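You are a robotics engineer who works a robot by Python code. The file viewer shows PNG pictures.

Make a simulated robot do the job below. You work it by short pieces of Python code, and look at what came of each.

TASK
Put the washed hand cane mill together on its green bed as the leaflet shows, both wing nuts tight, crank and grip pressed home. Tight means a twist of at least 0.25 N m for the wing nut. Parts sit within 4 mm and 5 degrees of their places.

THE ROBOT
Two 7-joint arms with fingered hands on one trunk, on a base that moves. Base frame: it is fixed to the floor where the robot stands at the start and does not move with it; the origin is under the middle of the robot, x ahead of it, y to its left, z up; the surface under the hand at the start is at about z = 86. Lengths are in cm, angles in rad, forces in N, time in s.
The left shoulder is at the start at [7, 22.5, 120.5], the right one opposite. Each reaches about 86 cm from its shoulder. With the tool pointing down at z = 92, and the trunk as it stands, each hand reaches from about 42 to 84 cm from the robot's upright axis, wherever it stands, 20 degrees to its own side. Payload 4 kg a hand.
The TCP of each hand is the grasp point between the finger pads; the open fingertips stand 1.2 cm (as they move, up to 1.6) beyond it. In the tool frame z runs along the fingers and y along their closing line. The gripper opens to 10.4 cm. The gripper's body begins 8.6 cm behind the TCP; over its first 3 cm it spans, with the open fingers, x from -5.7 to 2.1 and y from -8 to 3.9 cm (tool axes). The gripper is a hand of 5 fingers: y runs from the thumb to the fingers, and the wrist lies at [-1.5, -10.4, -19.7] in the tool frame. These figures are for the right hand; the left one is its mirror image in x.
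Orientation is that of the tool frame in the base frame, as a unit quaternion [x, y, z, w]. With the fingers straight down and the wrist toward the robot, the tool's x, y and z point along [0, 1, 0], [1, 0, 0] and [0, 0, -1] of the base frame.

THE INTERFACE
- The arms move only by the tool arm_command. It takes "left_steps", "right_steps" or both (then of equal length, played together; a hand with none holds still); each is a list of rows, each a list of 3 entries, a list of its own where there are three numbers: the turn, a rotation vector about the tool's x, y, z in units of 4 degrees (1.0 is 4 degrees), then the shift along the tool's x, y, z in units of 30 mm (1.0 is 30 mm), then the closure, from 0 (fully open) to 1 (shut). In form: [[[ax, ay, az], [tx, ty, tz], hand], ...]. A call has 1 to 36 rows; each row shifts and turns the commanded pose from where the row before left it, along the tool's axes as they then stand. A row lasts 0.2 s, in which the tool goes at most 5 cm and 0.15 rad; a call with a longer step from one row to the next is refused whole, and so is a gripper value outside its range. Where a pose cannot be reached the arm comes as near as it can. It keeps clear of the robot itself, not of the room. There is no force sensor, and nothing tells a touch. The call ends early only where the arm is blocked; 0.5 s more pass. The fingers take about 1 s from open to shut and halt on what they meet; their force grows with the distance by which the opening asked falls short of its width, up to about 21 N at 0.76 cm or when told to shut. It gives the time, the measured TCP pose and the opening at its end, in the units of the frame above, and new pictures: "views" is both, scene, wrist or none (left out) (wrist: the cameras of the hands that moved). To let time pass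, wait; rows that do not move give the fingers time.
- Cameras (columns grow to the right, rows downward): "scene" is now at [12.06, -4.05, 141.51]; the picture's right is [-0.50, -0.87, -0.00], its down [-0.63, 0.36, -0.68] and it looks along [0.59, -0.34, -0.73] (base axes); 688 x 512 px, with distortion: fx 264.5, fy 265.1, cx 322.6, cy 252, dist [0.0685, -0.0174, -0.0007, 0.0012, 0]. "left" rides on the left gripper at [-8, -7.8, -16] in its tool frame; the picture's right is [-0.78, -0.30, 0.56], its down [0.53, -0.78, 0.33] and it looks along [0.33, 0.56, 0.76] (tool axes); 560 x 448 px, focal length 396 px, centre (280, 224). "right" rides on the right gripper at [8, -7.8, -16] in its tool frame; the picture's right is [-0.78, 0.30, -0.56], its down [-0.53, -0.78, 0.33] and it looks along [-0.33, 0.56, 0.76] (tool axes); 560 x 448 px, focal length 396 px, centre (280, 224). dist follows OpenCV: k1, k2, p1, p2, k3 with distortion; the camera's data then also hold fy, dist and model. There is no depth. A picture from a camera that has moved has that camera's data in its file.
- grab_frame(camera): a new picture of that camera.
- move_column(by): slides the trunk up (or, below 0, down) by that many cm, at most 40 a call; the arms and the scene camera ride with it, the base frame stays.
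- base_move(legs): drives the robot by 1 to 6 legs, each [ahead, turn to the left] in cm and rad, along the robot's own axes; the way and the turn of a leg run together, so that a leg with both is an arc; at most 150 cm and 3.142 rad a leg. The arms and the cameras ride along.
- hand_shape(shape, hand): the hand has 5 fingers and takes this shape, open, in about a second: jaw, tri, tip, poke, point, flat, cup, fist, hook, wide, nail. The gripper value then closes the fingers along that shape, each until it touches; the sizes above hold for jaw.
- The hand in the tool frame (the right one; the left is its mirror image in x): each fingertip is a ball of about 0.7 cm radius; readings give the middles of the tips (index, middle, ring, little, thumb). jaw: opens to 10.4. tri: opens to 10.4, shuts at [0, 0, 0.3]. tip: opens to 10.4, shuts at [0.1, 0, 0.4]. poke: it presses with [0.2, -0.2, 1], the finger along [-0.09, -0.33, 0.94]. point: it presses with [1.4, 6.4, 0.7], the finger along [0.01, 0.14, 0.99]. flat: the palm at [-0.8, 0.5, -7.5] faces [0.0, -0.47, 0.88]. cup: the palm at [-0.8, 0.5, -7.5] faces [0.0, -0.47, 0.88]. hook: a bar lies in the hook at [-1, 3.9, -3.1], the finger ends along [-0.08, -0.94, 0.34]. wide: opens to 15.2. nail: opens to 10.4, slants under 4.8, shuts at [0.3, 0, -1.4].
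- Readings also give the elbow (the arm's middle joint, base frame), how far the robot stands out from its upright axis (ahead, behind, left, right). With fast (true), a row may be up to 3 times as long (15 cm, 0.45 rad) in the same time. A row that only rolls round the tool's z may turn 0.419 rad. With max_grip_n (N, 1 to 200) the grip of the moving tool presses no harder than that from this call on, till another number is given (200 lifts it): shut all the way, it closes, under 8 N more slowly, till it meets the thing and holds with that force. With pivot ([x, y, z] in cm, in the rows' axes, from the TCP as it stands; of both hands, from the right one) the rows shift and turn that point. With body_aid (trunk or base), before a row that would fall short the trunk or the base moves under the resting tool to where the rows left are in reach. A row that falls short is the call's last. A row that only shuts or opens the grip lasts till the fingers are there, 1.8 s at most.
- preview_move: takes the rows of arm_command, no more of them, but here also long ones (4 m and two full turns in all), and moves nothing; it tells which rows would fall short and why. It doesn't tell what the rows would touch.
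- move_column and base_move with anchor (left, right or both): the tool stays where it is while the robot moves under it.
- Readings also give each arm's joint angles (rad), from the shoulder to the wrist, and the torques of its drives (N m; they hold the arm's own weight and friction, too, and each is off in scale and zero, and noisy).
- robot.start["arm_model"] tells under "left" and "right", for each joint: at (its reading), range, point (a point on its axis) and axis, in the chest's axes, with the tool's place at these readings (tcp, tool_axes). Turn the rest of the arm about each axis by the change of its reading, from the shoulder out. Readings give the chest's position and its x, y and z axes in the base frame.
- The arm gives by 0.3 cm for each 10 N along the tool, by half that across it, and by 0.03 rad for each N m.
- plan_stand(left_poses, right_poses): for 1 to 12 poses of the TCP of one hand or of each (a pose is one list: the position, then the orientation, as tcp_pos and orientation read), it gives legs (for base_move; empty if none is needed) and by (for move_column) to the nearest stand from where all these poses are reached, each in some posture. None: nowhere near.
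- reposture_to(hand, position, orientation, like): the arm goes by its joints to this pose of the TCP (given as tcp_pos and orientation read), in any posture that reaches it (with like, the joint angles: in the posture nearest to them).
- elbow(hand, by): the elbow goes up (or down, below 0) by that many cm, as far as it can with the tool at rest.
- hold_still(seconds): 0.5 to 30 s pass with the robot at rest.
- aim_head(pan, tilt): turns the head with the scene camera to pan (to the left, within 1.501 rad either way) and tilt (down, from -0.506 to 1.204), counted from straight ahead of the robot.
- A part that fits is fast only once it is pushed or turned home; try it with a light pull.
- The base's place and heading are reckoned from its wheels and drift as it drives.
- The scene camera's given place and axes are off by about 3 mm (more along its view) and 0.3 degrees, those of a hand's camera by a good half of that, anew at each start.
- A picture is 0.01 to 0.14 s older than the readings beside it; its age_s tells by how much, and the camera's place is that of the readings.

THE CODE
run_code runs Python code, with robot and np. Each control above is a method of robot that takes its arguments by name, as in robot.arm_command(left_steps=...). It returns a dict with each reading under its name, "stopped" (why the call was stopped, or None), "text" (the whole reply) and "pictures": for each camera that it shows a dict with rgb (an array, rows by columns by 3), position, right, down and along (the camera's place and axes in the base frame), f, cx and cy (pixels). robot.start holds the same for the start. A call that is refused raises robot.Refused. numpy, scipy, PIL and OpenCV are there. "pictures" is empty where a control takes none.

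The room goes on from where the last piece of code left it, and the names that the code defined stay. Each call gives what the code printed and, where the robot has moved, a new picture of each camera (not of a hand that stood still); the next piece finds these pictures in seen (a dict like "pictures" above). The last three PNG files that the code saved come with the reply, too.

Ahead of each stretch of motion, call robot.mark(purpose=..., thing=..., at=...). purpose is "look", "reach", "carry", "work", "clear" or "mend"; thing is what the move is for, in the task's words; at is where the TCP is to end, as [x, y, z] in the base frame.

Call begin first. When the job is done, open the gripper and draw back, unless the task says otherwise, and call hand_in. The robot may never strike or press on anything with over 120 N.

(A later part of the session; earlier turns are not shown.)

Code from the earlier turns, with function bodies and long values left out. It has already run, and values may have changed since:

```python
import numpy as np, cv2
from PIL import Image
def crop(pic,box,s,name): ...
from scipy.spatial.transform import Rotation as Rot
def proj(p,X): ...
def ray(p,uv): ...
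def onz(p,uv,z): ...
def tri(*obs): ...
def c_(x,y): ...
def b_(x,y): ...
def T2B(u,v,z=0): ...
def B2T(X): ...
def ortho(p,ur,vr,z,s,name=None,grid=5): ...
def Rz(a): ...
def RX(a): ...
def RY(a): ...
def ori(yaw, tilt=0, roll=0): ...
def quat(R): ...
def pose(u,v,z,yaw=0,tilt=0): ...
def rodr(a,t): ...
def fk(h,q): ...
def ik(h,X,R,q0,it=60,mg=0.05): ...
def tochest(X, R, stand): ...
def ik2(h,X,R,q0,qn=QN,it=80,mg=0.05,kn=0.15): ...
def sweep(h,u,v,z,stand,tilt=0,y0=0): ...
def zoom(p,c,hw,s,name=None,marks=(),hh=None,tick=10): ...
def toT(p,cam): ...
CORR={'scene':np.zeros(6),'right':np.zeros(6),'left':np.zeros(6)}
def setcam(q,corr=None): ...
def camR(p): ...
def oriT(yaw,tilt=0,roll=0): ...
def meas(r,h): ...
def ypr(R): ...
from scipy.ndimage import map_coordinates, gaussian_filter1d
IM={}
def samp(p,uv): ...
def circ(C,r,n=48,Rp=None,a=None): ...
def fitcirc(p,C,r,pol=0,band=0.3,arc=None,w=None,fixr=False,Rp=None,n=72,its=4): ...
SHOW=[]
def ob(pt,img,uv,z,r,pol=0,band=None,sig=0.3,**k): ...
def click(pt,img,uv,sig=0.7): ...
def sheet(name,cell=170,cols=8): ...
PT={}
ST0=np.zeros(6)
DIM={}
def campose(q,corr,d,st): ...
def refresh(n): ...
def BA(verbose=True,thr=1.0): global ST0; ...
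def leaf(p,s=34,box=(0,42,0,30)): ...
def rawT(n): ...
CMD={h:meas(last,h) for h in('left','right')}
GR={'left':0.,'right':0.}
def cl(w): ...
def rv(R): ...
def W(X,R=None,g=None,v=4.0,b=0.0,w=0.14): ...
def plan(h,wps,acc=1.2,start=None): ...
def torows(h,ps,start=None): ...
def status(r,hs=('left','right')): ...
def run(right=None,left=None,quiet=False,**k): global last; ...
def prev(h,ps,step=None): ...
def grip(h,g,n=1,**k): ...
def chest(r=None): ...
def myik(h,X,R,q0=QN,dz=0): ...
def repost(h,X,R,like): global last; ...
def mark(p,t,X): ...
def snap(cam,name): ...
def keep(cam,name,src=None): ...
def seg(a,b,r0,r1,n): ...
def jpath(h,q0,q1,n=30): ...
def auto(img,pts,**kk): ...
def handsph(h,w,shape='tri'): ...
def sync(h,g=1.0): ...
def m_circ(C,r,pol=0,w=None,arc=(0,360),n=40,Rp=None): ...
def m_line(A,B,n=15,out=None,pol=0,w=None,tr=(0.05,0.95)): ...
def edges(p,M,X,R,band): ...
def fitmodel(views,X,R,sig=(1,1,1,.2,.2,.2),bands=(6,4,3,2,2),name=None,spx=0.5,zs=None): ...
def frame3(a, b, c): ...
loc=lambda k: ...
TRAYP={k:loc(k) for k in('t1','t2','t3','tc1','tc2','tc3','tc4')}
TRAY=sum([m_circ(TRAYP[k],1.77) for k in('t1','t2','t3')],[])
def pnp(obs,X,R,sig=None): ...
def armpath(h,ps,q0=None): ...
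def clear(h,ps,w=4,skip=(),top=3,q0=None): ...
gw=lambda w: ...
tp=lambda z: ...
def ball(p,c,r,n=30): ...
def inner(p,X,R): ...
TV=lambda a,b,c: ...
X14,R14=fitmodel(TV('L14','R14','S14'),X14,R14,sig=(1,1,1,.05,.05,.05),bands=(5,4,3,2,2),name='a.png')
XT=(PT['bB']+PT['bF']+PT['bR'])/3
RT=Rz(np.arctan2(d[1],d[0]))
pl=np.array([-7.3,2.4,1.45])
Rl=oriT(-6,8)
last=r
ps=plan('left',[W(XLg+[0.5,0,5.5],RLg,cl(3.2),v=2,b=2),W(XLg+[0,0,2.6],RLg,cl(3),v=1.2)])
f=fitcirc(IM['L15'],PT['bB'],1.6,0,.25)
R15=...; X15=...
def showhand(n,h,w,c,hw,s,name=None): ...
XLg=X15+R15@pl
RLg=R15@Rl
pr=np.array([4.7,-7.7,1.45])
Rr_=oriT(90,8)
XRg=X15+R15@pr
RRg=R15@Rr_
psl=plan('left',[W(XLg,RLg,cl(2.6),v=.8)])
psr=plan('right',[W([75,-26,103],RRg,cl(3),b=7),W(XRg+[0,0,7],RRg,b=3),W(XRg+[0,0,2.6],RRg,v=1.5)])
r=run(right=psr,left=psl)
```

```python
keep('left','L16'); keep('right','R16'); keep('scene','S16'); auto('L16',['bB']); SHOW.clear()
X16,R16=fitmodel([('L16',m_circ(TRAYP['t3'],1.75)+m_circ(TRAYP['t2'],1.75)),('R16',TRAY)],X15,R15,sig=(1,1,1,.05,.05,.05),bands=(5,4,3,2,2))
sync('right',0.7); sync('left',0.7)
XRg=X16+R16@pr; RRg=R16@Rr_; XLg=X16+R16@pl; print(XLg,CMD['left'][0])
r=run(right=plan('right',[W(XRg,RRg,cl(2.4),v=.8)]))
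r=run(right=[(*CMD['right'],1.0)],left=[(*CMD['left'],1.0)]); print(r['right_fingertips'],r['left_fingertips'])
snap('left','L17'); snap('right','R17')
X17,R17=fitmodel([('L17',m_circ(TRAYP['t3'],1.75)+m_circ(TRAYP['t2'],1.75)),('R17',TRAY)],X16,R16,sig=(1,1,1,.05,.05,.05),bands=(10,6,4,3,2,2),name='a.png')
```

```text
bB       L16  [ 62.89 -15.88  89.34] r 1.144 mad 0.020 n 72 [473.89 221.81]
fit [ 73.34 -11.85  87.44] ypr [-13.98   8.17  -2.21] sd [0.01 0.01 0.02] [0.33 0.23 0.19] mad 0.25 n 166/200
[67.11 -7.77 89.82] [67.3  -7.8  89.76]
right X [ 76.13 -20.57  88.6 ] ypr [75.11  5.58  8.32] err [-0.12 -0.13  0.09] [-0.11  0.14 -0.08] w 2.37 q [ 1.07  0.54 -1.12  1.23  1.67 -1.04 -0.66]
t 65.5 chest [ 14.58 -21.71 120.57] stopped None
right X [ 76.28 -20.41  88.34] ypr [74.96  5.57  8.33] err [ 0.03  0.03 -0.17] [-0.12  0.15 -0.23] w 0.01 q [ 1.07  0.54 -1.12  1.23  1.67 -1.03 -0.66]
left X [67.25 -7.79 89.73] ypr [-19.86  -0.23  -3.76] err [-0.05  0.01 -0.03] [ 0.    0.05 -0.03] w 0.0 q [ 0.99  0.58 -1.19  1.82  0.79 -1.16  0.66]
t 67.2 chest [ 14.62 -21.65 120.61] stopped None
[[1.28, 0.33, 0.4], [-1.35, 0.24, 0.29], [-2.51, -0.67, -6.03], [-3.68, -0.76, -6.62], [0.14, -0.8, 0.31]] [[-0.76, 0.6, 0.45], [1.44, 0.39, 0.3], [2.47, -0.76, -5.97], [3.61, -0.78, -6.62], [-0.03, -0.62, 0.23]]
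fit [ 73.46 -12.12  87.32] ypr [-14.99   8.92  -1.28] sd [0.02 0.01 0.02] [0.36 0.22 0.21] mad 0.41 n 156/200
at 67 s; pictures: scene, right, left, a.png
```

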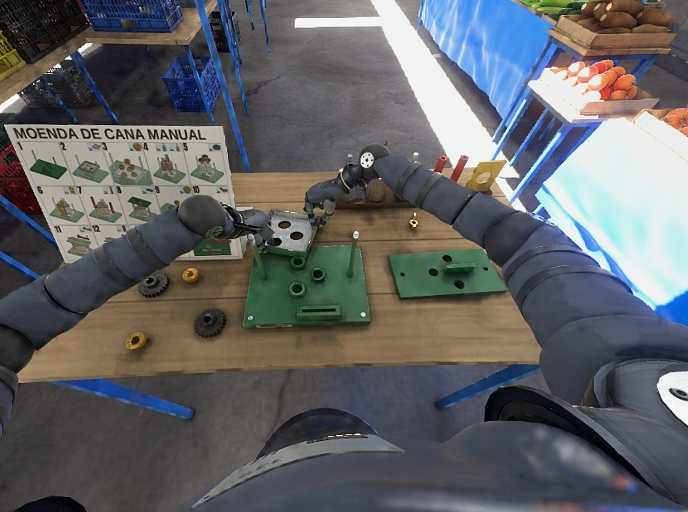

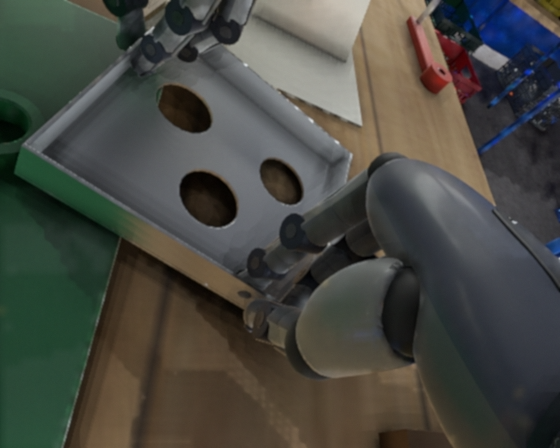

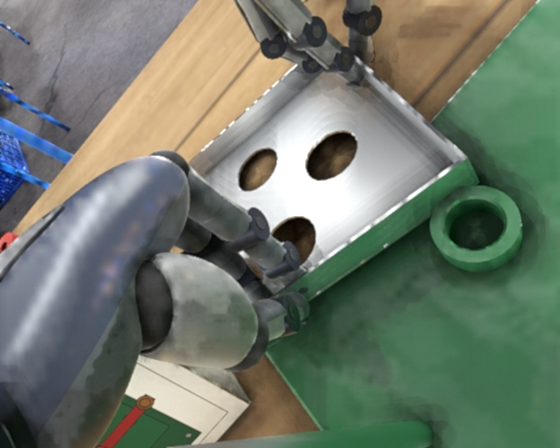

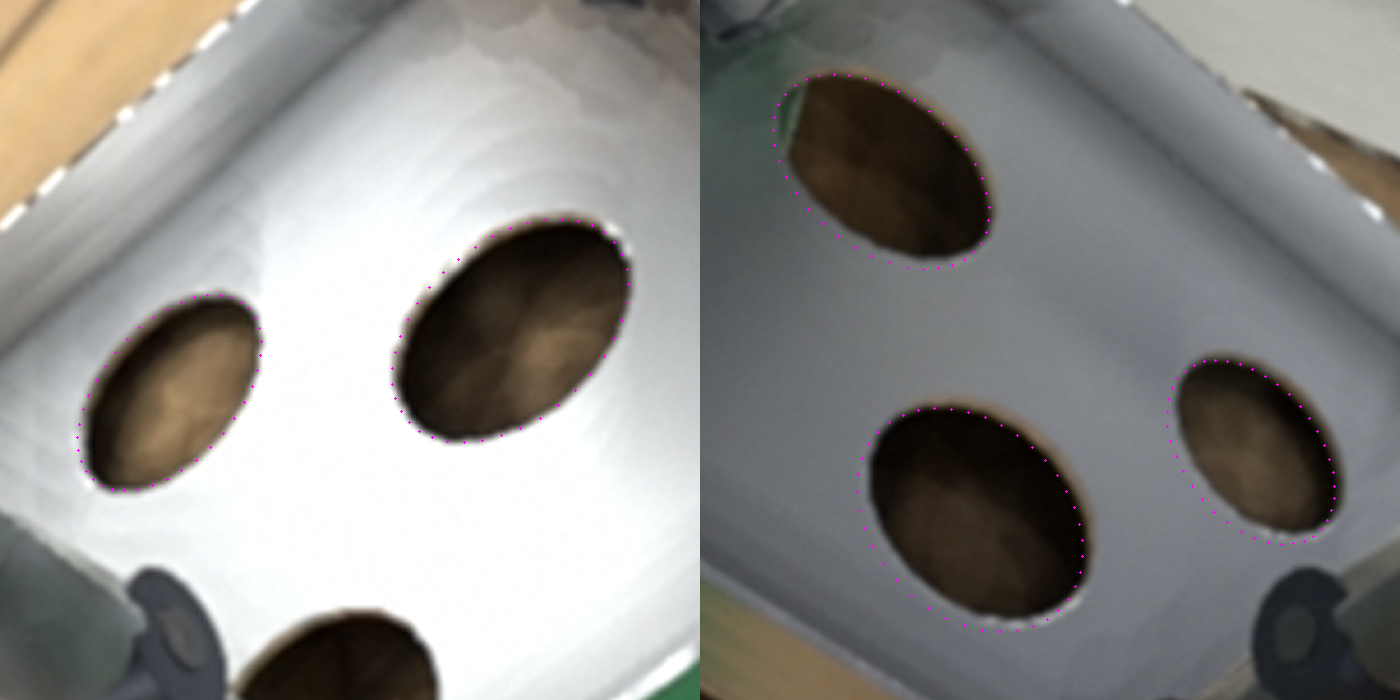

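```python
TC=(X17,R17); REL={h:(R17.T@(CMD[h][0]-X17),R17.T@CMD[h][1]) for h in('left','right')}
def biplan(wps):
    ps=plan('left',wps,start=TC); return {h:[(X+R@REL[h][0],R@REL[h][1],1.0) for X,R,g in ps] for h in REL},ps[-1][:2]
B_,end=biplan([W(X17+[0.3,-.2,2.5],Rz(np.radians(-15))@RY(np.radians(5)),v=0.9,w=.05,b=1),W([73.8,-13.5,95.5],Rz(np.radians(-12)),v=1.3,w=.05)])
for h in B_: print(clear(h,B_[h],0.5))
mark('carry','tray',XT+RT@pr); r=run(**B_); TC=end; print(r['right_fingertips'],r['left_fingertips'])
snap('left','L18'); snap('right','R18')
TRL=m_circ(TRAYP['t3'],1.75)+m_circ(TRAYP['t2'],1.75)
X18,R18=fitmodel([('L18',TRL),('R18',TRAY)],*TC,sig=(1,1,1,.05,.05,.05),bands=(12,8,6,4,3,2,2),name='a.png')
```

```text
([('rodL', (0.9, 3, [2, -6, -13])), ('leaflet', (1.6, 0, [4, 2, -8])), ('rodR', (13.8, 0, [-8, -8, -17]))], 'IK ok', [1.04, 0.58, -1.14, 1.99, 0.66, -1.26, 0.82], 'elbow', [40.0, 22.0, 107.0])
([('r1', (4.3, 0, [-4, -3, -11])), ('r1t', (5.1, 0, [-4, -4, -12])), ('rodR', (5.6, 2, [8, -8, -17]))], 'IK ok', [1.18, 0.64, -1.1, 1.42, 1.62, -1.08, -0.6], 'elbow', [54.0, -56.0, 111.0])
right X [ 76.66 -21.71  97.23] ypr [79.35  7.1  -0.42] err [-0.12 -0.05 -0.03] [0.25 0.32 0.31] w 0.01 q [ 1.19  0.64 -1.1   1.41  1.63 -1.08 -0.61]
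left X [66.98 -9.33 96.97] ypr [-16.76   8.88  -1.53] err [-0.15  0.15  0.1 ] [ 0.07 -0.31  0.35] w 0.0 q [ 1.05  0.58 -1.15  2.    0.66 -1.26  0.83]
t 69.3 chest [ 14.57 -21.65 120.64] stopped None
[[0.58, 0.43, 0.39], [-1.11, 0.52, 0.36], [-2.49, -0.39, -6.56], [-3.69, -0.65, -6.99], [-0.23, -0.77, 0.21]] [[-1.36, 0.48, 0.47], [0.61, 0.38, 0.5], [2.51, -0.4, -6.6], [3.61, -0.65, -7.16], [-0.21, -0.59, 0.25]]
fit [ 73.46 -13.41  95.65] ypr [-11.01   2.39  -4.63] sd [0.01 0.02 0.02] [0.26 0.23 0.2 ] mad 0.59 n 186/200
at 69 s; pictures: scene, right, left, a.png
```

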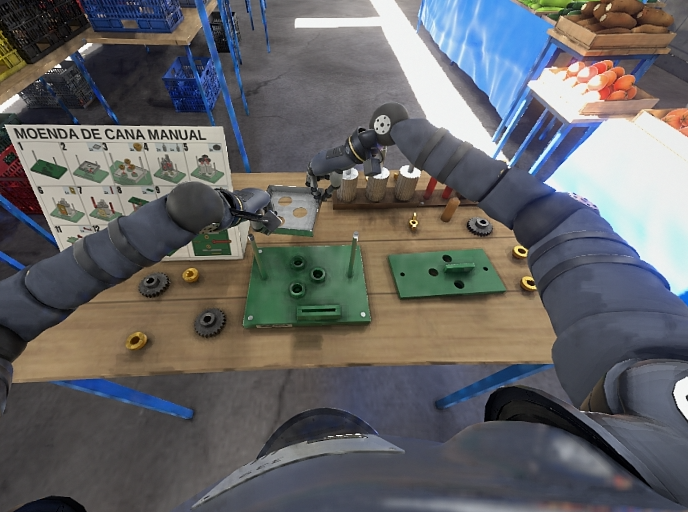

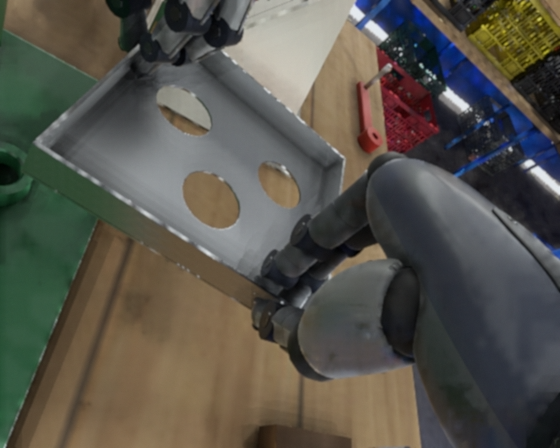

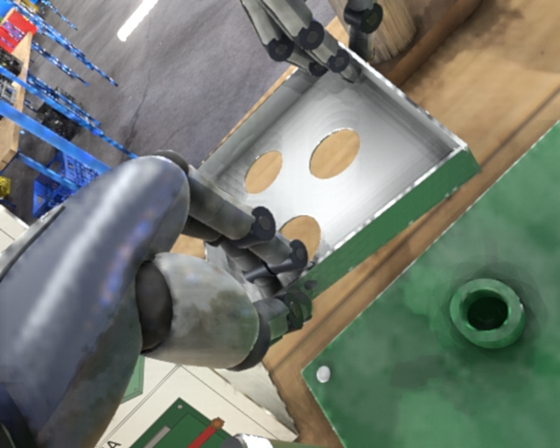

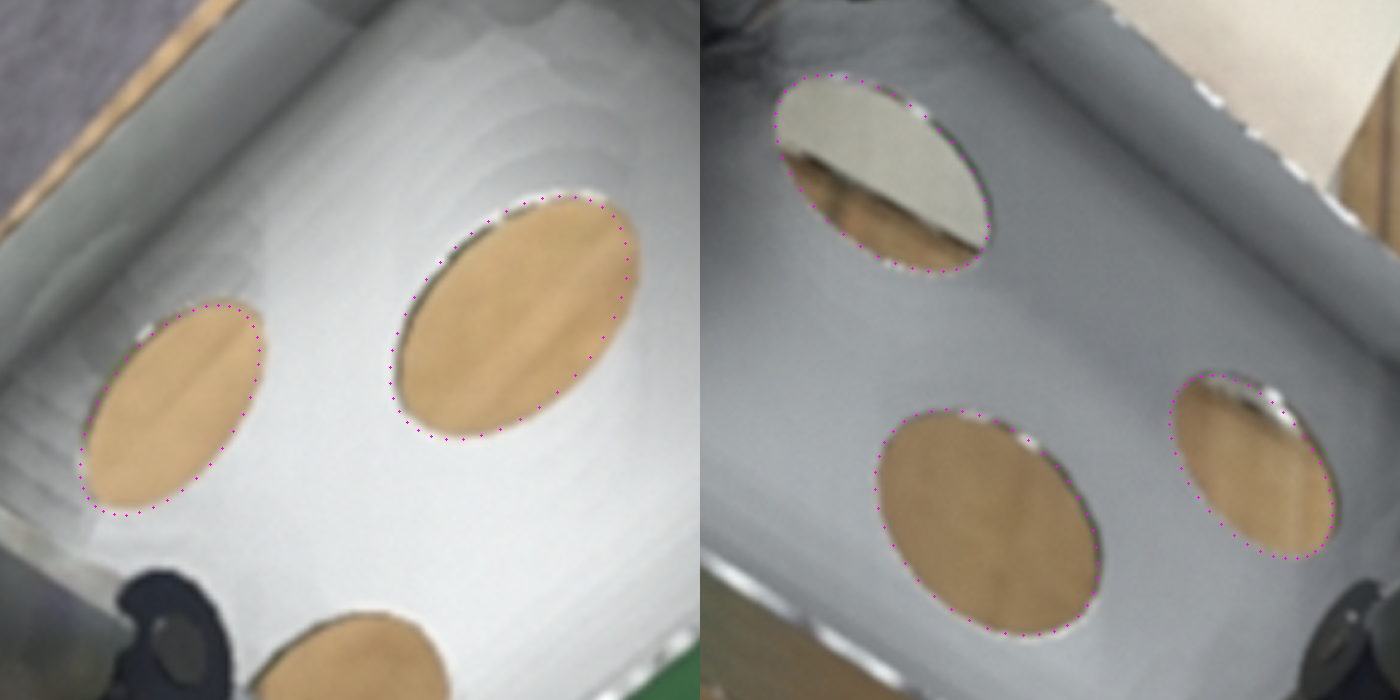

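```python
def rebase(X,R):
    global TC,REL
    TC=(X,R); REL={h:(R.T@(CMD[h][0]-X),R.T@CMD[h][1]) for h in REL}
rebase(X18,R18)
B_,end=biplan([W([70.5,-18,100],RT,v=2,w=.08,b=3),W([59.4,-17.8,100],RT,v=2.2,b=3),W(XT+[0,0,3.2],RT,v=1.5)])
for h in B_: print(clear(h,B_[h],0.5)); prev(h,B_[h])
```

```text
([('rodL', (2.3, 0, [0, -2, -8])), ('leaflet', (6.1, 0, [4, 2, -4])), ('rodR', (10.0, 6, [-1, 3, -3]))], 'IK ok', [0.95, 0.41, -1.49, 2.37, 0.18, -1.8, 1.34], 'elbow', [41.0, 17.0, 103.0])
left 15 rows: ['every row is in reach']
([('rodR', (1.4, 14, [0, -1, -10])), ('r1t', (7.6, 0, [-4, -1, -6])), ('r1', (8.4, 0, [-4, 1, -4]))], 'IK ok', [0.92, 0.93, -1.07, 1.88, 1.68, -0.91, -0.73], 'elbow', [47.0, -65.0, 108.0])
right 15 rows: ['every row is in reach']
at 69 s; pictures: scene
```

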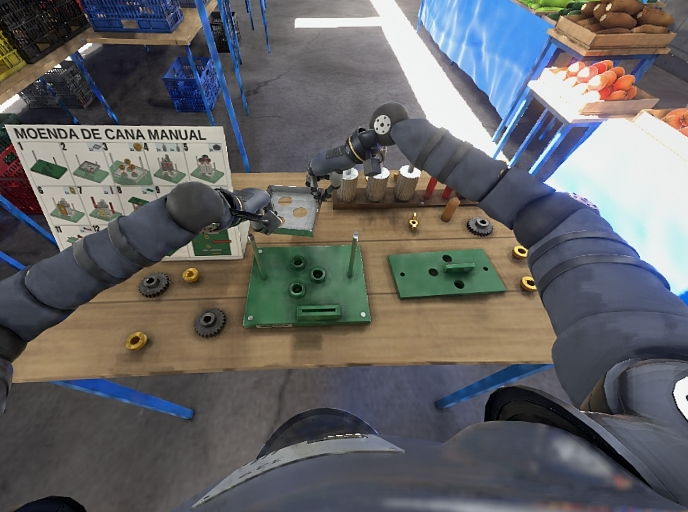

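```python
r=run(**B_); TC=end; print(r['right_fingertips'],r['left_fingertips'])
snap('left','L19'); snap('right','R19'); snap('scene','S19')
X19,R19=fitmodel([('L19',TRL),('R19',TRAY)],*TC,sig=(1,1,1,.05,.05,.05),bands=(12,8,6,4,3,2,2),name='a.png')
```

```text
right X [ 64.19 -25.19  92.34] ypr [90.52 11.6  -3.33] err [ 0.03 -0.08 -0.16] [ 0.07 -0.11 -0.11] w 0.01 q [ 0.92  0.93 -1.08  1.88  1.68 -0.91 -0.73]
left X [ 52.2  -15.02  92.4 ] ypr [-6.57 10.7   3.04] err [-0.16 -0.02 -0.04] [-0.23 -0.23  0.17] w 0.0 q [ 1.    0.41 -1.54  2.38  0.2  -1.8   1.39]
t 72.8 chest [ 14.49 -21.81 120.42] stopped None
[[1.1, 0.39, 0.44], [-0.88, 0.45, 0.35], [-2.49, -0.39, -6.56], [-3.69, -0.65, -6.99], [-0.09, -0.58, 0.17]] [[-0.95, 0.55, 0.51], [1.3, 0.42, 0.38], [2.51, -0.4, -6.6], [3.61, -0.65, -7.16], [-0.09, -0.63, 0.2]]
fit [ 59.61 -17.2   91.06] ypr [ 0.39  1.25 -0.63] sd [0.01 0.03 0.02] [0.21 0.21 0.21] mad 0.26 n 159/200
at 73 s; pictures: scene, right, left, a.png
```

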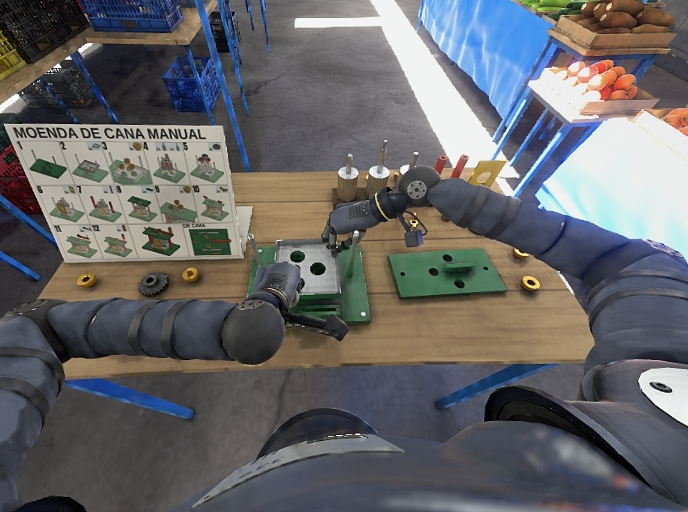

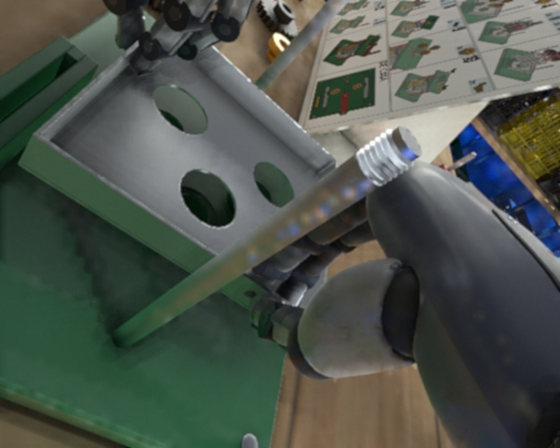

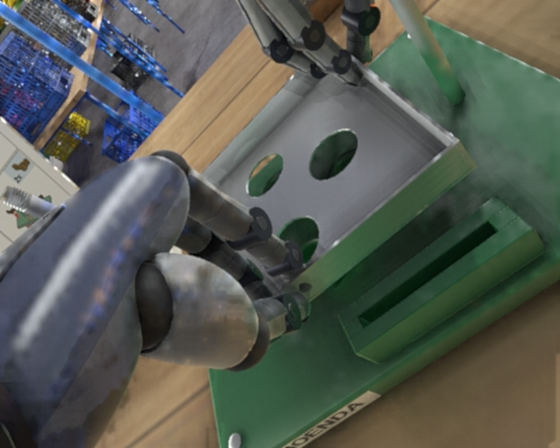

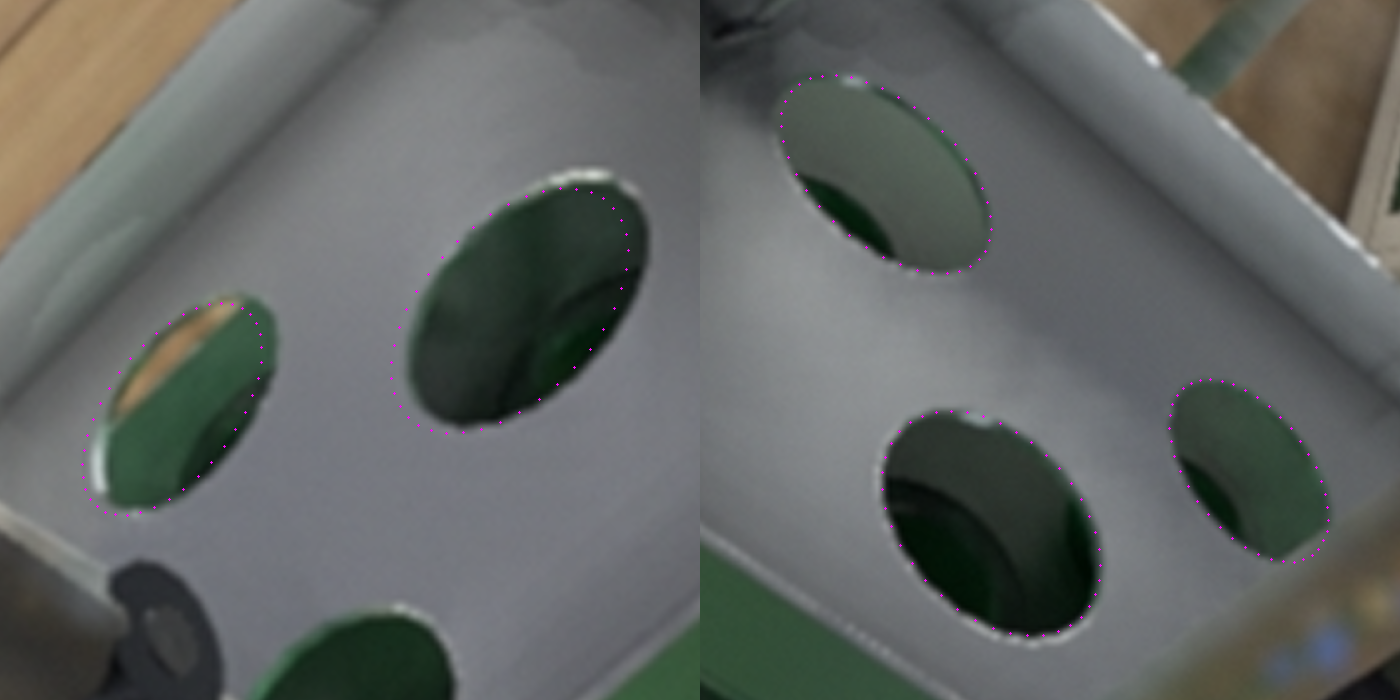

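```python
TH_={}; SG_={}
def par(**k):
    for a,(v,s) in k.items(): TH_[a]=v; SG_[a]=s
par(bx=(59.28,.5),by=(-18.15,.5),bz=(88.0,.3),byaw=(0.008,.02),hx1=(9.3,.5),hx0=(-11.1,.5),hy=(13.4,.5),sx1=(8.05,.3),sx0=(-9.55,.3),sy=(11.95,.3),sz=(.15,.05),
    bxx=(3.7,.2),by1=(2.2,.3),by2=(-2.5,.3),bh=(1.35,.3),ri=(1.12,.1),ro=(1.7,.1),ry=(9.9,.3),rr=(.42,.1),kx0=(-10.5,.3),kx1=(-8.3,.3),ky0=(-7.1,.3),ky1=(2.05,.3),kz=(2.1,.3),ix0=(-9.7,.3),ix1=(-9.1,.3),iy0=(-6.0,.3),iy1=(1.0,.3))
def bedf(t): return np.array([t['bx'],t['by'],t['bz']]),Rz(t['byaw'])
def bw(t,*P_): X,R=bedf(t); return X+R@np.array(P_,float)
def Fc(C,r,pol=0,w=None,arc=(0,360),n=36,R=np.eye(3)):
    a=np.radians(np.linspace(arc[0],arc[1],n,endpoint=False)); d=np.stack([np.cos(a),np.sin(a),0*a],-1)@R.T; t=np.stack([-np.sin(a),np.cos(a),0*a],-1)@R.T
    return C+r*d,t,d,pol,w
def Fl(A,B,out=(0,0,0),pol=0,w=None,n=24,tr=(.05,.95)):
    s=np.linspace(tr[0],tr[1],n)[:,None]; t=(B-A)/np.linalg.norm(B-A); return A+(B-A)*s,np.tile(t,(n,1)),np.tile(np.array(out,float),(n,1)),pol,w
def Fs(p,A,B,r,pol=0,w=None,n=14,side=(1,-1)):  # cylinder outline
    t=(B-A)/np.linalg.norm(B-A); d=p['position']-A; d=d-t*(d@t); L_=np.linalg.norm(d); d/=L_; e=np.cross(t,d); c=r/L_; s=np.linspace(0,1,n)[:,None]
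    O=[c*d+k*np.sqrt(1-c*c)*e for k in side]
    return np.vstack([A+(B-A)*s+r*o for o in O]),np.tile(t,(n*len(O),1)),np.vstack([np.tile(o,(n,1)) for o in O]),pol,w
FE={}
def bossC(t,k): return bw(t,*{'B':(t['bxx'],t['by1']),'F':(-t['bxx'],t['by1']),'R':(0,t['by2'])}[k],t['bh'])
for k,(a,b) in dict(BL=('sx1',1),BR=('sx1',-1),FL=('sx0',1),FR=('sx0',-1)).items(): FE['s'+k]=lambda t,p,a=a,b=b:Fc(bw(t,t[a],b*t['sy'],t['sz']),.51,-1,[1,0,0],n=20)
for k in 'BFR':
    FE['bi'+k]=lambda t,p,k=k:Fc(bossC(t,k),t['ri'],1,n=28); FE['bo'+k]=lambda t,p,k=k:Fc(bossC(t,k),t['ro'],0,n=28)
GW=[1,-.6,0]
FE['eB']=lambda t,p:Fl(bw(t,t['hx1'],-t['hy'],-.06),bw(t,t['hx1'],t['hy'],-.06),(1,0,0),1,GW,40)
FE['eL']=lambda t,p:Fl(bw(t,t['hx0'],t['hy'],-.06),bw(t,t['hx1'],t['hy'],-.06),(0,1,0),1,GW,30)
FE['eR']=lambda t,p:Fl(bw(t,t['hx0'],-t['hy'],-.06),bw(t,t['hx1'],-t['hy'],-.06),(0,-1,0),1,GW,30)
FE['eF']=lambda t,p:Fl(bw(t,t['hx0'],-t['hy'],-.06),bw(t,t['hx0'],t['hy'],-.06),(-1,0,0),1,GW,40)
for k,s in(('L',1),('R',-1)): FE['rod'+k]=lambda t,p,s=s:Fs(p,bw(t,0,s*t['ry'],4),bw(t,0,s*t['ry'],13.5),t['rr'])
def rect(pre,x0,x1,y0,y1,pol):
    FE[pre+'B']=lambda t,p:Fl(bw(t,t[x1],t[y0],t['kz']),bw(t,t[x1],t[y1],t['kz']),(1,0,0),pol,n=16)
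    FE[pre+'F']=lambda t,p:Fl(bw(t,t[x0],t[y0],t['kz']),bw(t,t[x0],t[y1],t['kz']),(-1,0,0),pol,n=16)
    FE[pre+'L']=lambda t,p:Fl(bw(t,t[x0],t[y1],t['kz']),bw(t,t[x1],t[y1],t['kz']),(0,1,0),pol,n=5,tr=(.25,.75))
    FE[pre+'R']=lambda t,p:Fl(bw(t,t[x0],t[y0],t['kz']),bw(t,t[x1],t[y0],t['kz']),(0,-1,0),pol,n=5,tr=(.25,.75))
rect('k','kx0','kx1','ky0','ky1',0); rect('i','ix0','ix1','iy0','iy1',1)
def edges2(p,F,band):
    Pw,T,O,pol,w=F
    uv=proj(p,Pw); t=proj(p,Pw+0.01*T)-uv; t/=np.linalg.norm(t,axis=1)[:,None]+1e-12; n=np.stack([t[:,1],-t[:,0]],1)
    n*=np.where(((proj(p,Pw+0.01*O)-uv)*n).sum(1)<0,-1,1)[:,None]
    s=np.arange(-band-2,band+2.01,0.25); I=sum(samp(p,uv[:,None]+s[None,:,None]*n[:,None]+k*t[:,None]) for k in(-0.7,0,0.7))/3
    g=gaussian_filter1d(I,2.5,axis=1,order=1,mode='nearest')*4
    sc=np.linalg.norm(g,axis=-1)/1.7 if pol==0 else pol*(g@np.array(w if w is not None else [.33,.34,.33]))
    s2=sc*(np.abs(s)<=band)*np.exp(-0.5*(s/(band*1.2))**2); k=np.clip(s2.argmax(1),1,len(s)-2); i=np.arange(len(uv)); y0,y1,y2=sc[i,k-1],sc[i,k],sc[i,k+1]
    d=s[k]+0.25*np.clip(0.5*(y0-y2)/np.minimum(y0-2*y1+y2,-1e-9),-2,2)
    H,Wd=p['rgb'].shape[:2]; ok=(y1>2.5)&(np.abs(d)<band-0.1)&(uv[:,0]>2)&(uv[:,1]>2)&(uv[:,0]<Wd-3)&(uv[:,1]<H-3)
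    if 'mask' in p: ok&=~p['mask'][np.clip(uv[:,1],0,H-1).astype(int),np.clip(uv[:,0],0,Wd-1).astype(int)]
    return uv+d[:,None]*n,n,ok
SIGD=np.array([.07]*3+[.0018]*3); SIGC={'scene':np.array([.25,.25,.5,.005,.005,.005]),'right':np.array([.15,.15,.25,.003,.003,.003]),'left':np.array([.15,.15,.25,.003,.003,.003])}
def solve(views,free,cal=False,bands=(4,3,2,2),name=None,spx=1.0,prior=None,sigd=None,verbose=True,pts=(),cols=3,sz=None,pad=10,focus=None):
    """views {img:[features]}; free params; pts: (img,fn(t)->3D,uv,sig)"""
    global ST0
    ims=list(views); cams=['scene','right','left']; nf=len(free); t0={k:TH_[k] for k in free}; t0.update(prior or {})
    x=np.r_[[TH_[k] for k in free],np.concatenate([DIM.get(i,np.zeros(6)) for i in ims]),np.concatenate([CORR[c] for c in cams]),ST0]
    o=nf+6*len(ims); xp=np.r_[[t0[k] for k in free],np.zeros(6*len(ims)+24)]
    sg=np.r_[[SG_[k] for k in free],np.tile(SIGD if sigd is None else sigd,len(ims)),np.concatenate([SIGC[c] for c in cams]),[2,2,.05,.0005,.0005,.03]]
    nx=len(x) if cal else o
    def cam(x,k):
        q=IM[ims[k]]; q.setdefault('_f',q['rgb'].astype(np.float32)); q=dict(q); ci=cams.index(q['cam']); q['position'],R=campose(q,x[o+6*ci:o+6*ci+6],x[nf+6*k:nf+6*k+6],x[o+18:o+24]); q['right'],q['down'],q['along']=R; return q
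    def th(x): t=dict(TH_); t.update(zip(free,x)); return t
    def res(x,k,D,t=None):
        q=cam(x,k); t=t or th(x); out=[np.zeros(0)]
        if D: out.append(((proj(q,np.vstack([FE[f](t,q)[0][ok] for f,E,n,ok in D]))-np.vstack([E[ok] for f,E,n,ok in D]))*np.vstack([n[ok] for f,E,n,ok in D])).sum(1))
        for i,fn,uv,s in pts:
            if i==ims[k]: out.append((proj(q,fn(t))-np.array(uv))*spx/s)
        return np.concatenate(out)
    for b in bands:
        t=th(x); DD=[]
        for k,i in enumerate(ims):
            q=cam(x,k); DD.append([(f,*edges2(q,FE[f](t,q),b*(0.6 if q['cam']=='scene' and b>2 else 1))) for f in views[i]])
        for it in range(2):
            H=np.diag(1/sg[:nx]**2); g=((x-xp)/sg**2)[:nx]; RS=[]
            for k,i in enumerate(ims):
                r0=res(x,k,DD[k]); ci=cams.index(IM[i]['cam']); idx=list(range(nf))+list(range(nf+6*k,nf+6*k+6))
                J=np.zeros((len(r0),nx))
                for j in idx+(list(range(o+18,o+24)) if cal and IM[i].get('stand',1)==0 else []):
                    x2=x.copy(); x2[j]+=1e-5; J[:,j]=(res(x2,k,DD[k])-r0)/1e-5
                if cal: J[:,o+6*ci:o+6*ci+6]=J[:,nf+6*k:nf+6*k+6]
                w=1/(1+(r0/max(b/3,0.6))**2)/spx**2; npt=2*sum(p_[0]==i for p_ in pts)
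                if npt: w[-npt:]=1/spx**2
                H+=J.T@(J*w[:,None]); g+=J.T@(r0*w); RS.append(r0)
            x[:nx]-=np.linalg.solve(H,g)
    sd=np.sqrt(np.diag(np.linalg.inv(H))); TH_.update(zip(free,map(float,x)))
    for k,i in enumerate(ims): DIM[i]=x[nf+6*k:nf+6*k+6].copy()
    if cal:
        for k,c in enumerate(cams): CORR[c]=x[o+6*k:o+6*k+6].copy(); print(c,CORR[c][:3],np.degrees(CORR[c][3:]),'+-',sd[o+6*k:o+6*k+3],np.degrees(sd[o+6*k+3:o+6*k+6]))
        ST0=x[o+18:o+24].copy()
    for n_ in (IM if cal else ims): refresh(n_)
    if verbose:
        print(' '.join('%s=%.3f(%.3f)'%(k,TH_[k],sd[j]) for j,k in enumerate(free)))
        for k,i in enumerate(ims): print('  ',i,'d',DIM[i][:3],np.degrees(DIM[i][3:]),'mad %.2f'%np.median(np.abs(RS[k])),' '.join('%s:%d/%d'%(f,(ok&(np.abs(((proj(IM[i],FE[f](TH_,IM[i])[0])-E)*n).sum(1))<.8)).sum(),len(ok)) for f,E,n,ok in DD[k]))
    if name: show(views,name,cols,sz,pad,focus)
def show(views,name,cols=3,sz=None,pad=10,focus=None):
    T=[]; cols=min(cols,len(views)); sz=sz or min(1000,1440//cols)
    for i,fs in views.items():
        p=IM[i]; H,Wd=p['rgb'].shape[:2]; f=lambda fs:np.vstack([proj(p,FE[f](TH_,p)[0]) for f in fs]); uv=f(fs); u2=f([a for a in fs if a in focus] or fs) if focus else uv
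        u2=u2[(u2[:,0]>0)&(u2[:,1]>0)&(u2[:,0]<Wd)&(u2[:,1]<H)]
        c=(u2.min(0)+u2.max(0))/2; hw=(u2.max(0)-u2.min(0)).max()/2+pad
        im=zoom(p,c,hw,sz/2/hw*1.01,marks=[uv],tick=20 if hw>60 else 10)[:sz,:sz].copy(); cv2.putText(im,i,(sz-60,sz-8),0,.6,(0,255,255),1); T.append(im)
    while len(T)%cols: T.append(np.zeros_like(T[0]))
    Image.fromarray(np.vstack([np.hstack(T[i:i+cols]) for i in range(0,len(T),cols)])).save(name)
def mask(n,*polys):
    m=np.zeros(IM[n]['rgb'].shape[:2],np.uint8)
    for p in polys: cv2.fillPoly(m,[np.array(p,np.int32)],1)
    IM[n]['mask']=m>0
BI=['biB','biF','biR']; BO=['boB','boF','boR']; KK=['kB','kF','kL','kR']; II=['iB','iF','iL','iR']
VB={'R0':['sBL','sBR','sFR','eB','eR','eL','rodL','rodR']+BI+BO+KK+II,'R9':['sBL','sBR','sFL','biB','biF','boB','eL','eB','rodL','rodR','kB','kL','iB','iF','iL'],
    'S2':['sFL','sFR','eB','eL','eR','rodL','rodR']+BI+II,'S9':['sFL','sFR','eB','eL','eR','rodL','rodR']+BI+II,'L18':['sBL','biB','boB','eB','eL','rodL'],'L15':['biB','boB','eB','rodL'],
    'L19':['sFL','eB','eL','rodR','kF','kR','kL']+II,'R19':['sBR','eB','rodR','rodL','kB','kL','iB','iF','iL'],'R14':['sBR','sFL','biF','boF','eL','rodL','rodR','kB','kL','iB','iF','iL']}
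mask('L19',[(0,448),(0,250),(160,140),(330,30),(375,55),(475,170),(310,305),(270,370),(205,362),(130,448)])
mask('R19',[(20,160),(130,0),(250,0),(250,80),(340,160),(300,205),(170,260)],[(245,275),(330,200),(380,185),(560,200),(560,448),(380,448),(290,370),(245,335)])
mask('L18',[(0,448),(0,250),(160,140),(330,30),(375,55),(485,170),(315,305),(270,370),(205,362),(130,448)])
mask('L15',[(0,448),(0,250),(160,140),(340,55),(482,190),(320,345),(270,380),(130,448)])
BED=list(TH_)
solve(VB,BED,cal=True,bands=(6,4,3,2,2),name='a.png')
```

```text
scene [-0.13  0.16 -0.77] [ 0.21 -0.19 -0.04] +- [0.16 0.17 0.2 ] [0.16 0.15 0.13]
right [ 0.07 -0.08  0.19] [ 0.13 -0.13 -0.02] +- [0.11 0.11 0.15] [0.09 0.09 0.09]
left [ 0.23 -0.1   0.1 ] [ 0.05  0.02 -0.18] +- [0.11 0.11 0.14] [0.1  0.14 0.1 ]
bx=59.522(0.117) by=-18.135(0.109) bz=88.040(0.124) byaw=0.007(0.002) hx1=9.303(0.030) hx0=-11.100(0.500) hy=13.266(0.037) sx1=7.939(0.026) sx0=-9.663(0.032) sy=11.936(0.032) sz=0.195(0.028) bxx=3.687(0.013) by1=2.204(0.016) by2=-2.500(0.024) bh=1.376(0.032) ri=1.102(0.007) ro=1.699(0.008) ry=9.941(0.029) rr=0.469(0.005) kx0=-10.538(0.031) kx1=-8.375(0.025) ky0=-6.913(0.031) ky1=2.029(0.029) kz=2.216(0.040) ix0=-9.767(0.028) ix1=-9.095(0.026) iy0=-5.979(0.028) iy1=1.076(0.031)
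   R0 d [ 0.01 -0.01 -0.02] [-0.   -0.03  0.01] mad 0.18 sBL:20/20 sBR:20/20 sFR:20/20 eB:40/40 eR:26/30 eL:24/30 rodL:26/28 rodR:26/28 biB:28/28 biF:28/28 biR:28/28 boB:27/28 boF:27/28 boR:28/28 kB:16/16 kF:16/16 kL:5/5 kR:5/5 iB:16/16 iF:16/16 iL:5/5 iR:5/5
   R9 d [ 0.03 -0.03  0.05] [ 0.03 -0.01 -0.02] mad 0.28 sBL:17/20 sBR:20/20 sFL:13/20 biB:26/28 biF:27/28 boB:22/28 eL:23/30 eB:37/40 rodL:25/28 rodR:25/28 kB:15/16 kL:2/5 iB:15/16 iF:12/16 iL:5/5
   S2 d [-0.01  0.    0.  ] [ 0.03 -0.01  0.01] mad 0.16 sFL:20/20 sFR:20/20 eB:39/40 eL:29/30 eR:24/30 rodL:22/28 rodR:25/28 biB:28/28 biF:28/28 biR:28/28 iB:16/16 iF:16/16 iL:5/5 iR:5/5
   S9 d [-0.    0.01 -0.02] [ 0.   -0.01 -0.02] mad 0.16 sFL:20/20 sFR:20/20 eB:23/40 eL:29/30 eR:25/30 rodL:23/28 rodR:27/28 biB:28/28 biF:28/28 biR:28/28 iB:16/16 iF:16/16 iL:5/5 iR:5/5
   L18 d [-0.01  0.   -0.01] [-0.01  0.01  0.01] mad 0.18 sBL:20/20 biB:23/28 boB:25/28 eB:36/40 eL:7/30 rodL:3/28
   L15 d [0.   0.06 0.02] [ 0.06  0.   -0.04] mad 0.16 biB:18/28 boB:24/28 eB:16/40 rodL:12/28
   L19 d [ 0.06 -0.08  0.  ] [-0.03 -0.01 -0.03] mad 0.16 sFL:12/20 eB:5/40 eL:8/30 rodR:8/28 kF:11/16 kR:5/5 kL:5/5 iB:16/16 iF:16/16 iL:0/5 iR:5/5
   R19 d [-0.05  0.03 -0.04] [ 0.02  0.04 -0.02] mad 0.39 sBR:9/20 eB:8/40 rodR:13/28 rodL:19/28 kB:10/16 kL:0/5 iB:6/16 iF:11/16 iL:5/5
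   R14 d [ 0.03 -0.01  0.03] [-0.   -0.05  0.02] mad 0.25 sBR:20/20 sFL:13/20 biF:24/28 boF:16/28 eL:21/30 rodL:24/28 rodR:26/28 kB:15/16 kL:2/5 iB:15/16 iF:12/16 iL:5/5
at 73 s; pictures: a.png
```

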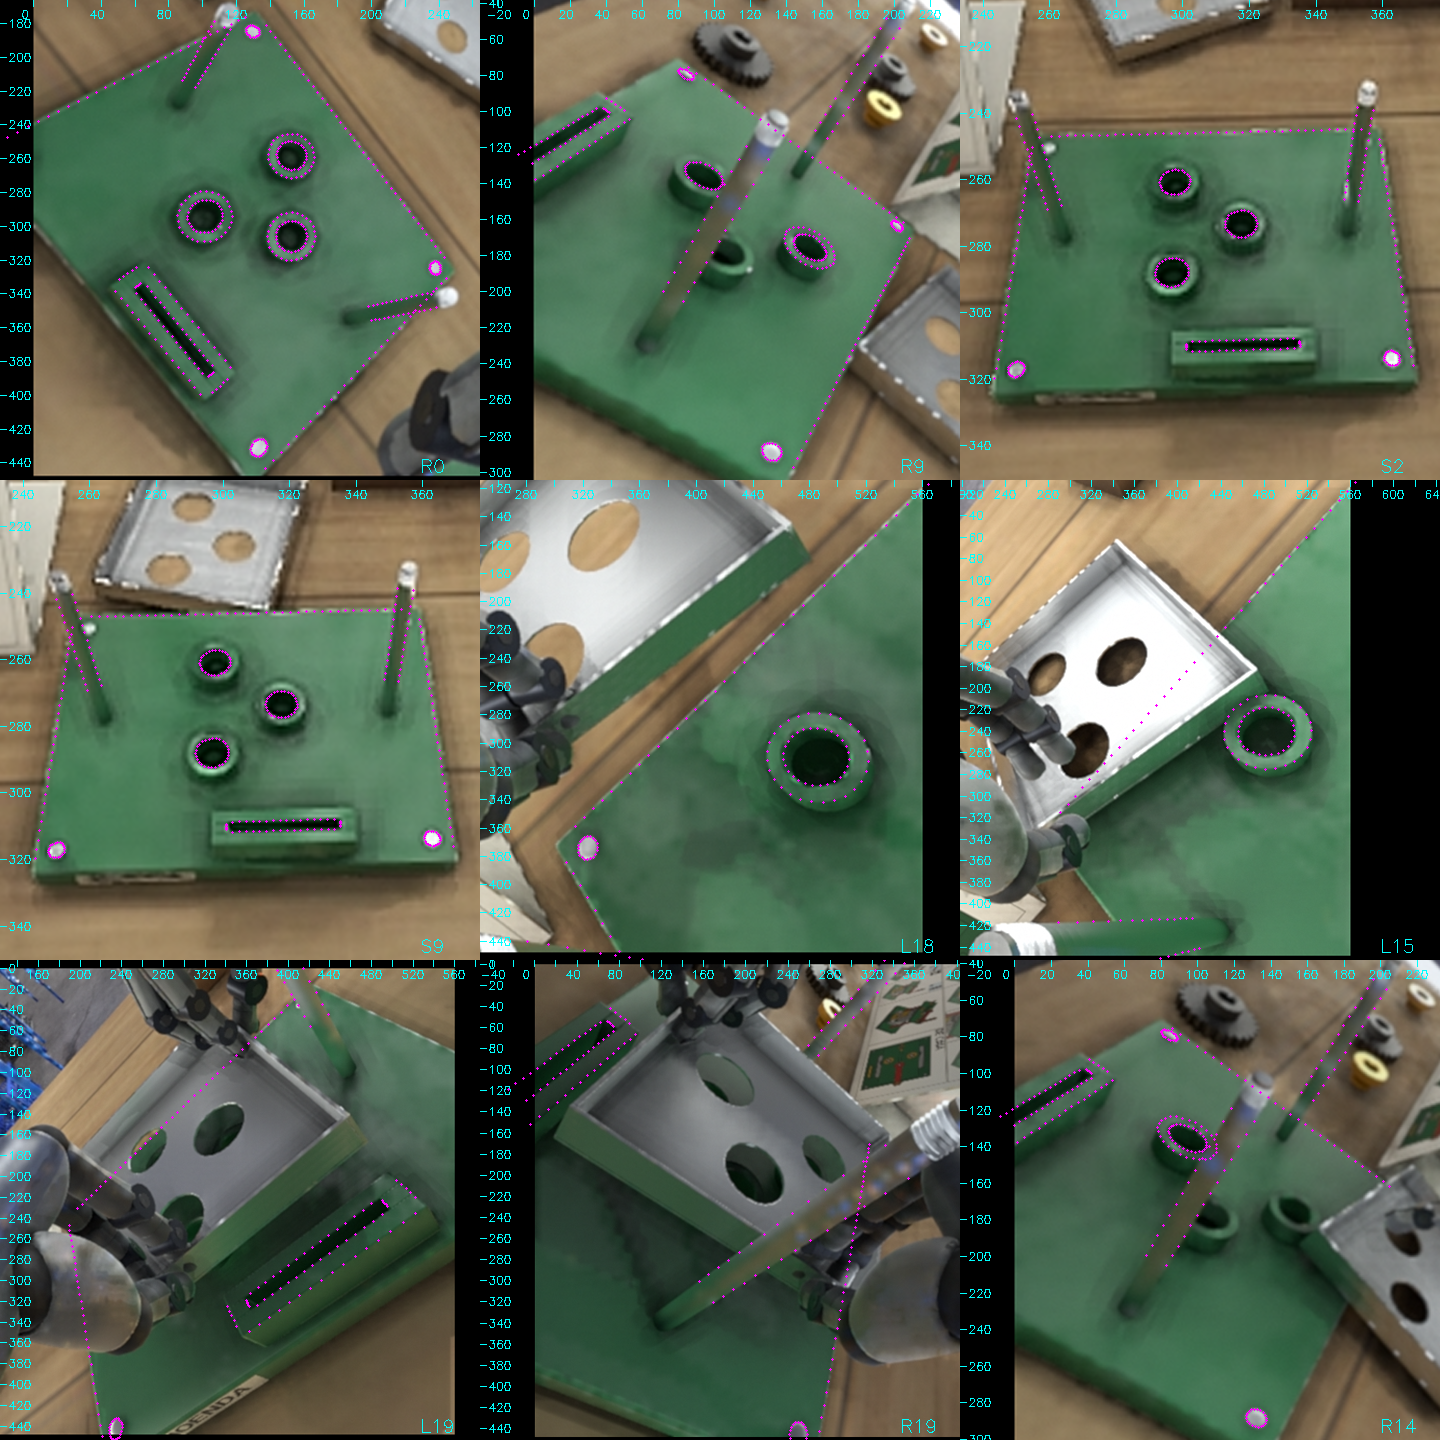

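```python
def objf(t,o): return np.array([t[o+'x'],t[o+'y'],t[o+'z']]),Rz(t[o+'a'])@RY(t[o+'b'])@RX(t[o+'c'])
def setobj(o,X,R,s=(.5,.5,.5,.05,.05,.05)):
    a=Rot.from_matrix(R).as_euler('ZYX'); par(**{o+k:(float(v),sg) for k,v,sg in zip('xyzabc',[*X,*a],s)}); return [o+k for k in 'xyzabc']
par(Tr=(1.8,.05),Tt=(.12,.05))
def Fhole(t,p,k):
    X,R=objf(t,'T'); C=X+R@np.array([*{'B':(t['bxx'],t['by1']),'F':(-t['bxx'],t['by1']),'R':(0,t['by2'])}[k],0]); P_,T_,O,_,_=Fc(C,t['Tr'],n=40,R=R)
    far=np.tanh(-6*(O@(p['position']-C))/np.linalg.norm(p['position']-C)); return P_+np.outer((1-far)/2*t['Tt'],R[:,2]),T_,O,0,None
for k in 'BFR': FE['T'+k]=lambda t,p,k=k:Fhole(t,p,k)
off=np.array([0,-(2*TH_['by1']+TH_['by2'])/3,-.06]); fT=setobj('T',X19+R19@off+[.1,0,0],R19)
for n in('L19','R19'): IM[n]['mask0']=IM[n]['mask'].copy()
for n,ks in(('L19','BR'),('R19','BFR')):
    m=IM[n]['mask0'].astype(np.uint8)
    for k in ks: cv2.fillPoly(m,[proj(IM[n],objf(TH_,'T')[0]+(FE['T'+k](TH_,IM[n])[0]+FE['T'+k](TH_,IM[n])[2]*.7-objf(TH_,'T')[0])).astype(np.int32)],0)
    IM[n]['mask']=m>0
V={'L19':['sFL','rodR','kF','kR','kL','iB','iF','iR','TB','TR'],'R19':['sBR','rodR','rodL','kB','iF','iL','TB','TF','TR'],'S19':['sFR','eR','rodR','TB','TR']}
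solve(V,fT+['Tr','Tt'],bands=(6,4,3,2,2),name='a.png',focus=['TB','TF','TR'],cols=2)
def relbed(X,R): Xb,Rb=bedf(TH_); print('in bed frame',Rb.T@(X-Xb),Rot.from_matrix(Rb.T@R).as_euler('ZYX',degrees=True))
relbed(*objf(TH_,'T'))
```

```text
Tx=59.644(0.014) Ty=-18.116(0.017) Tz=91.132(0.024) Ta=0.003(0.003) Tb=0.021(0.003) Tc=-0.020(0.004) Tr=1.764(0.010) Tt=0.034(0.024)
   L19 d [ 0.05 -0.06 -0.02] [-0.05 -0.    0.01] mad 0.21 sFL:12/20 rodR:9/28 kF:11/16 kR:5/5 kL:5/5 iB:16/16 iF:16/16 iR:5/5 TB:27/40 TR:37/40
   R19 d [-0.05  0.04 -0.05] [ 0.03  0.04 -0.  ] mad 0.32 sBR:11/20 rodR:14/28 rodL:20/28 kB:10/16 iF:11/16 iL:5/5 TB:35/40 TF:33/40 TR:38/40
   S19 d [-0.    0.01 -0.01] [0.02 0.01 0.01] mad 0.14 sFR:20/20 eR:24/30 rodR:21/28 TB:40/40 TR:40/40
in bed frame [0.12 0.02 3.09] [-0.21  1.18 -1.16]
at 73 s; pictures: a.png
```

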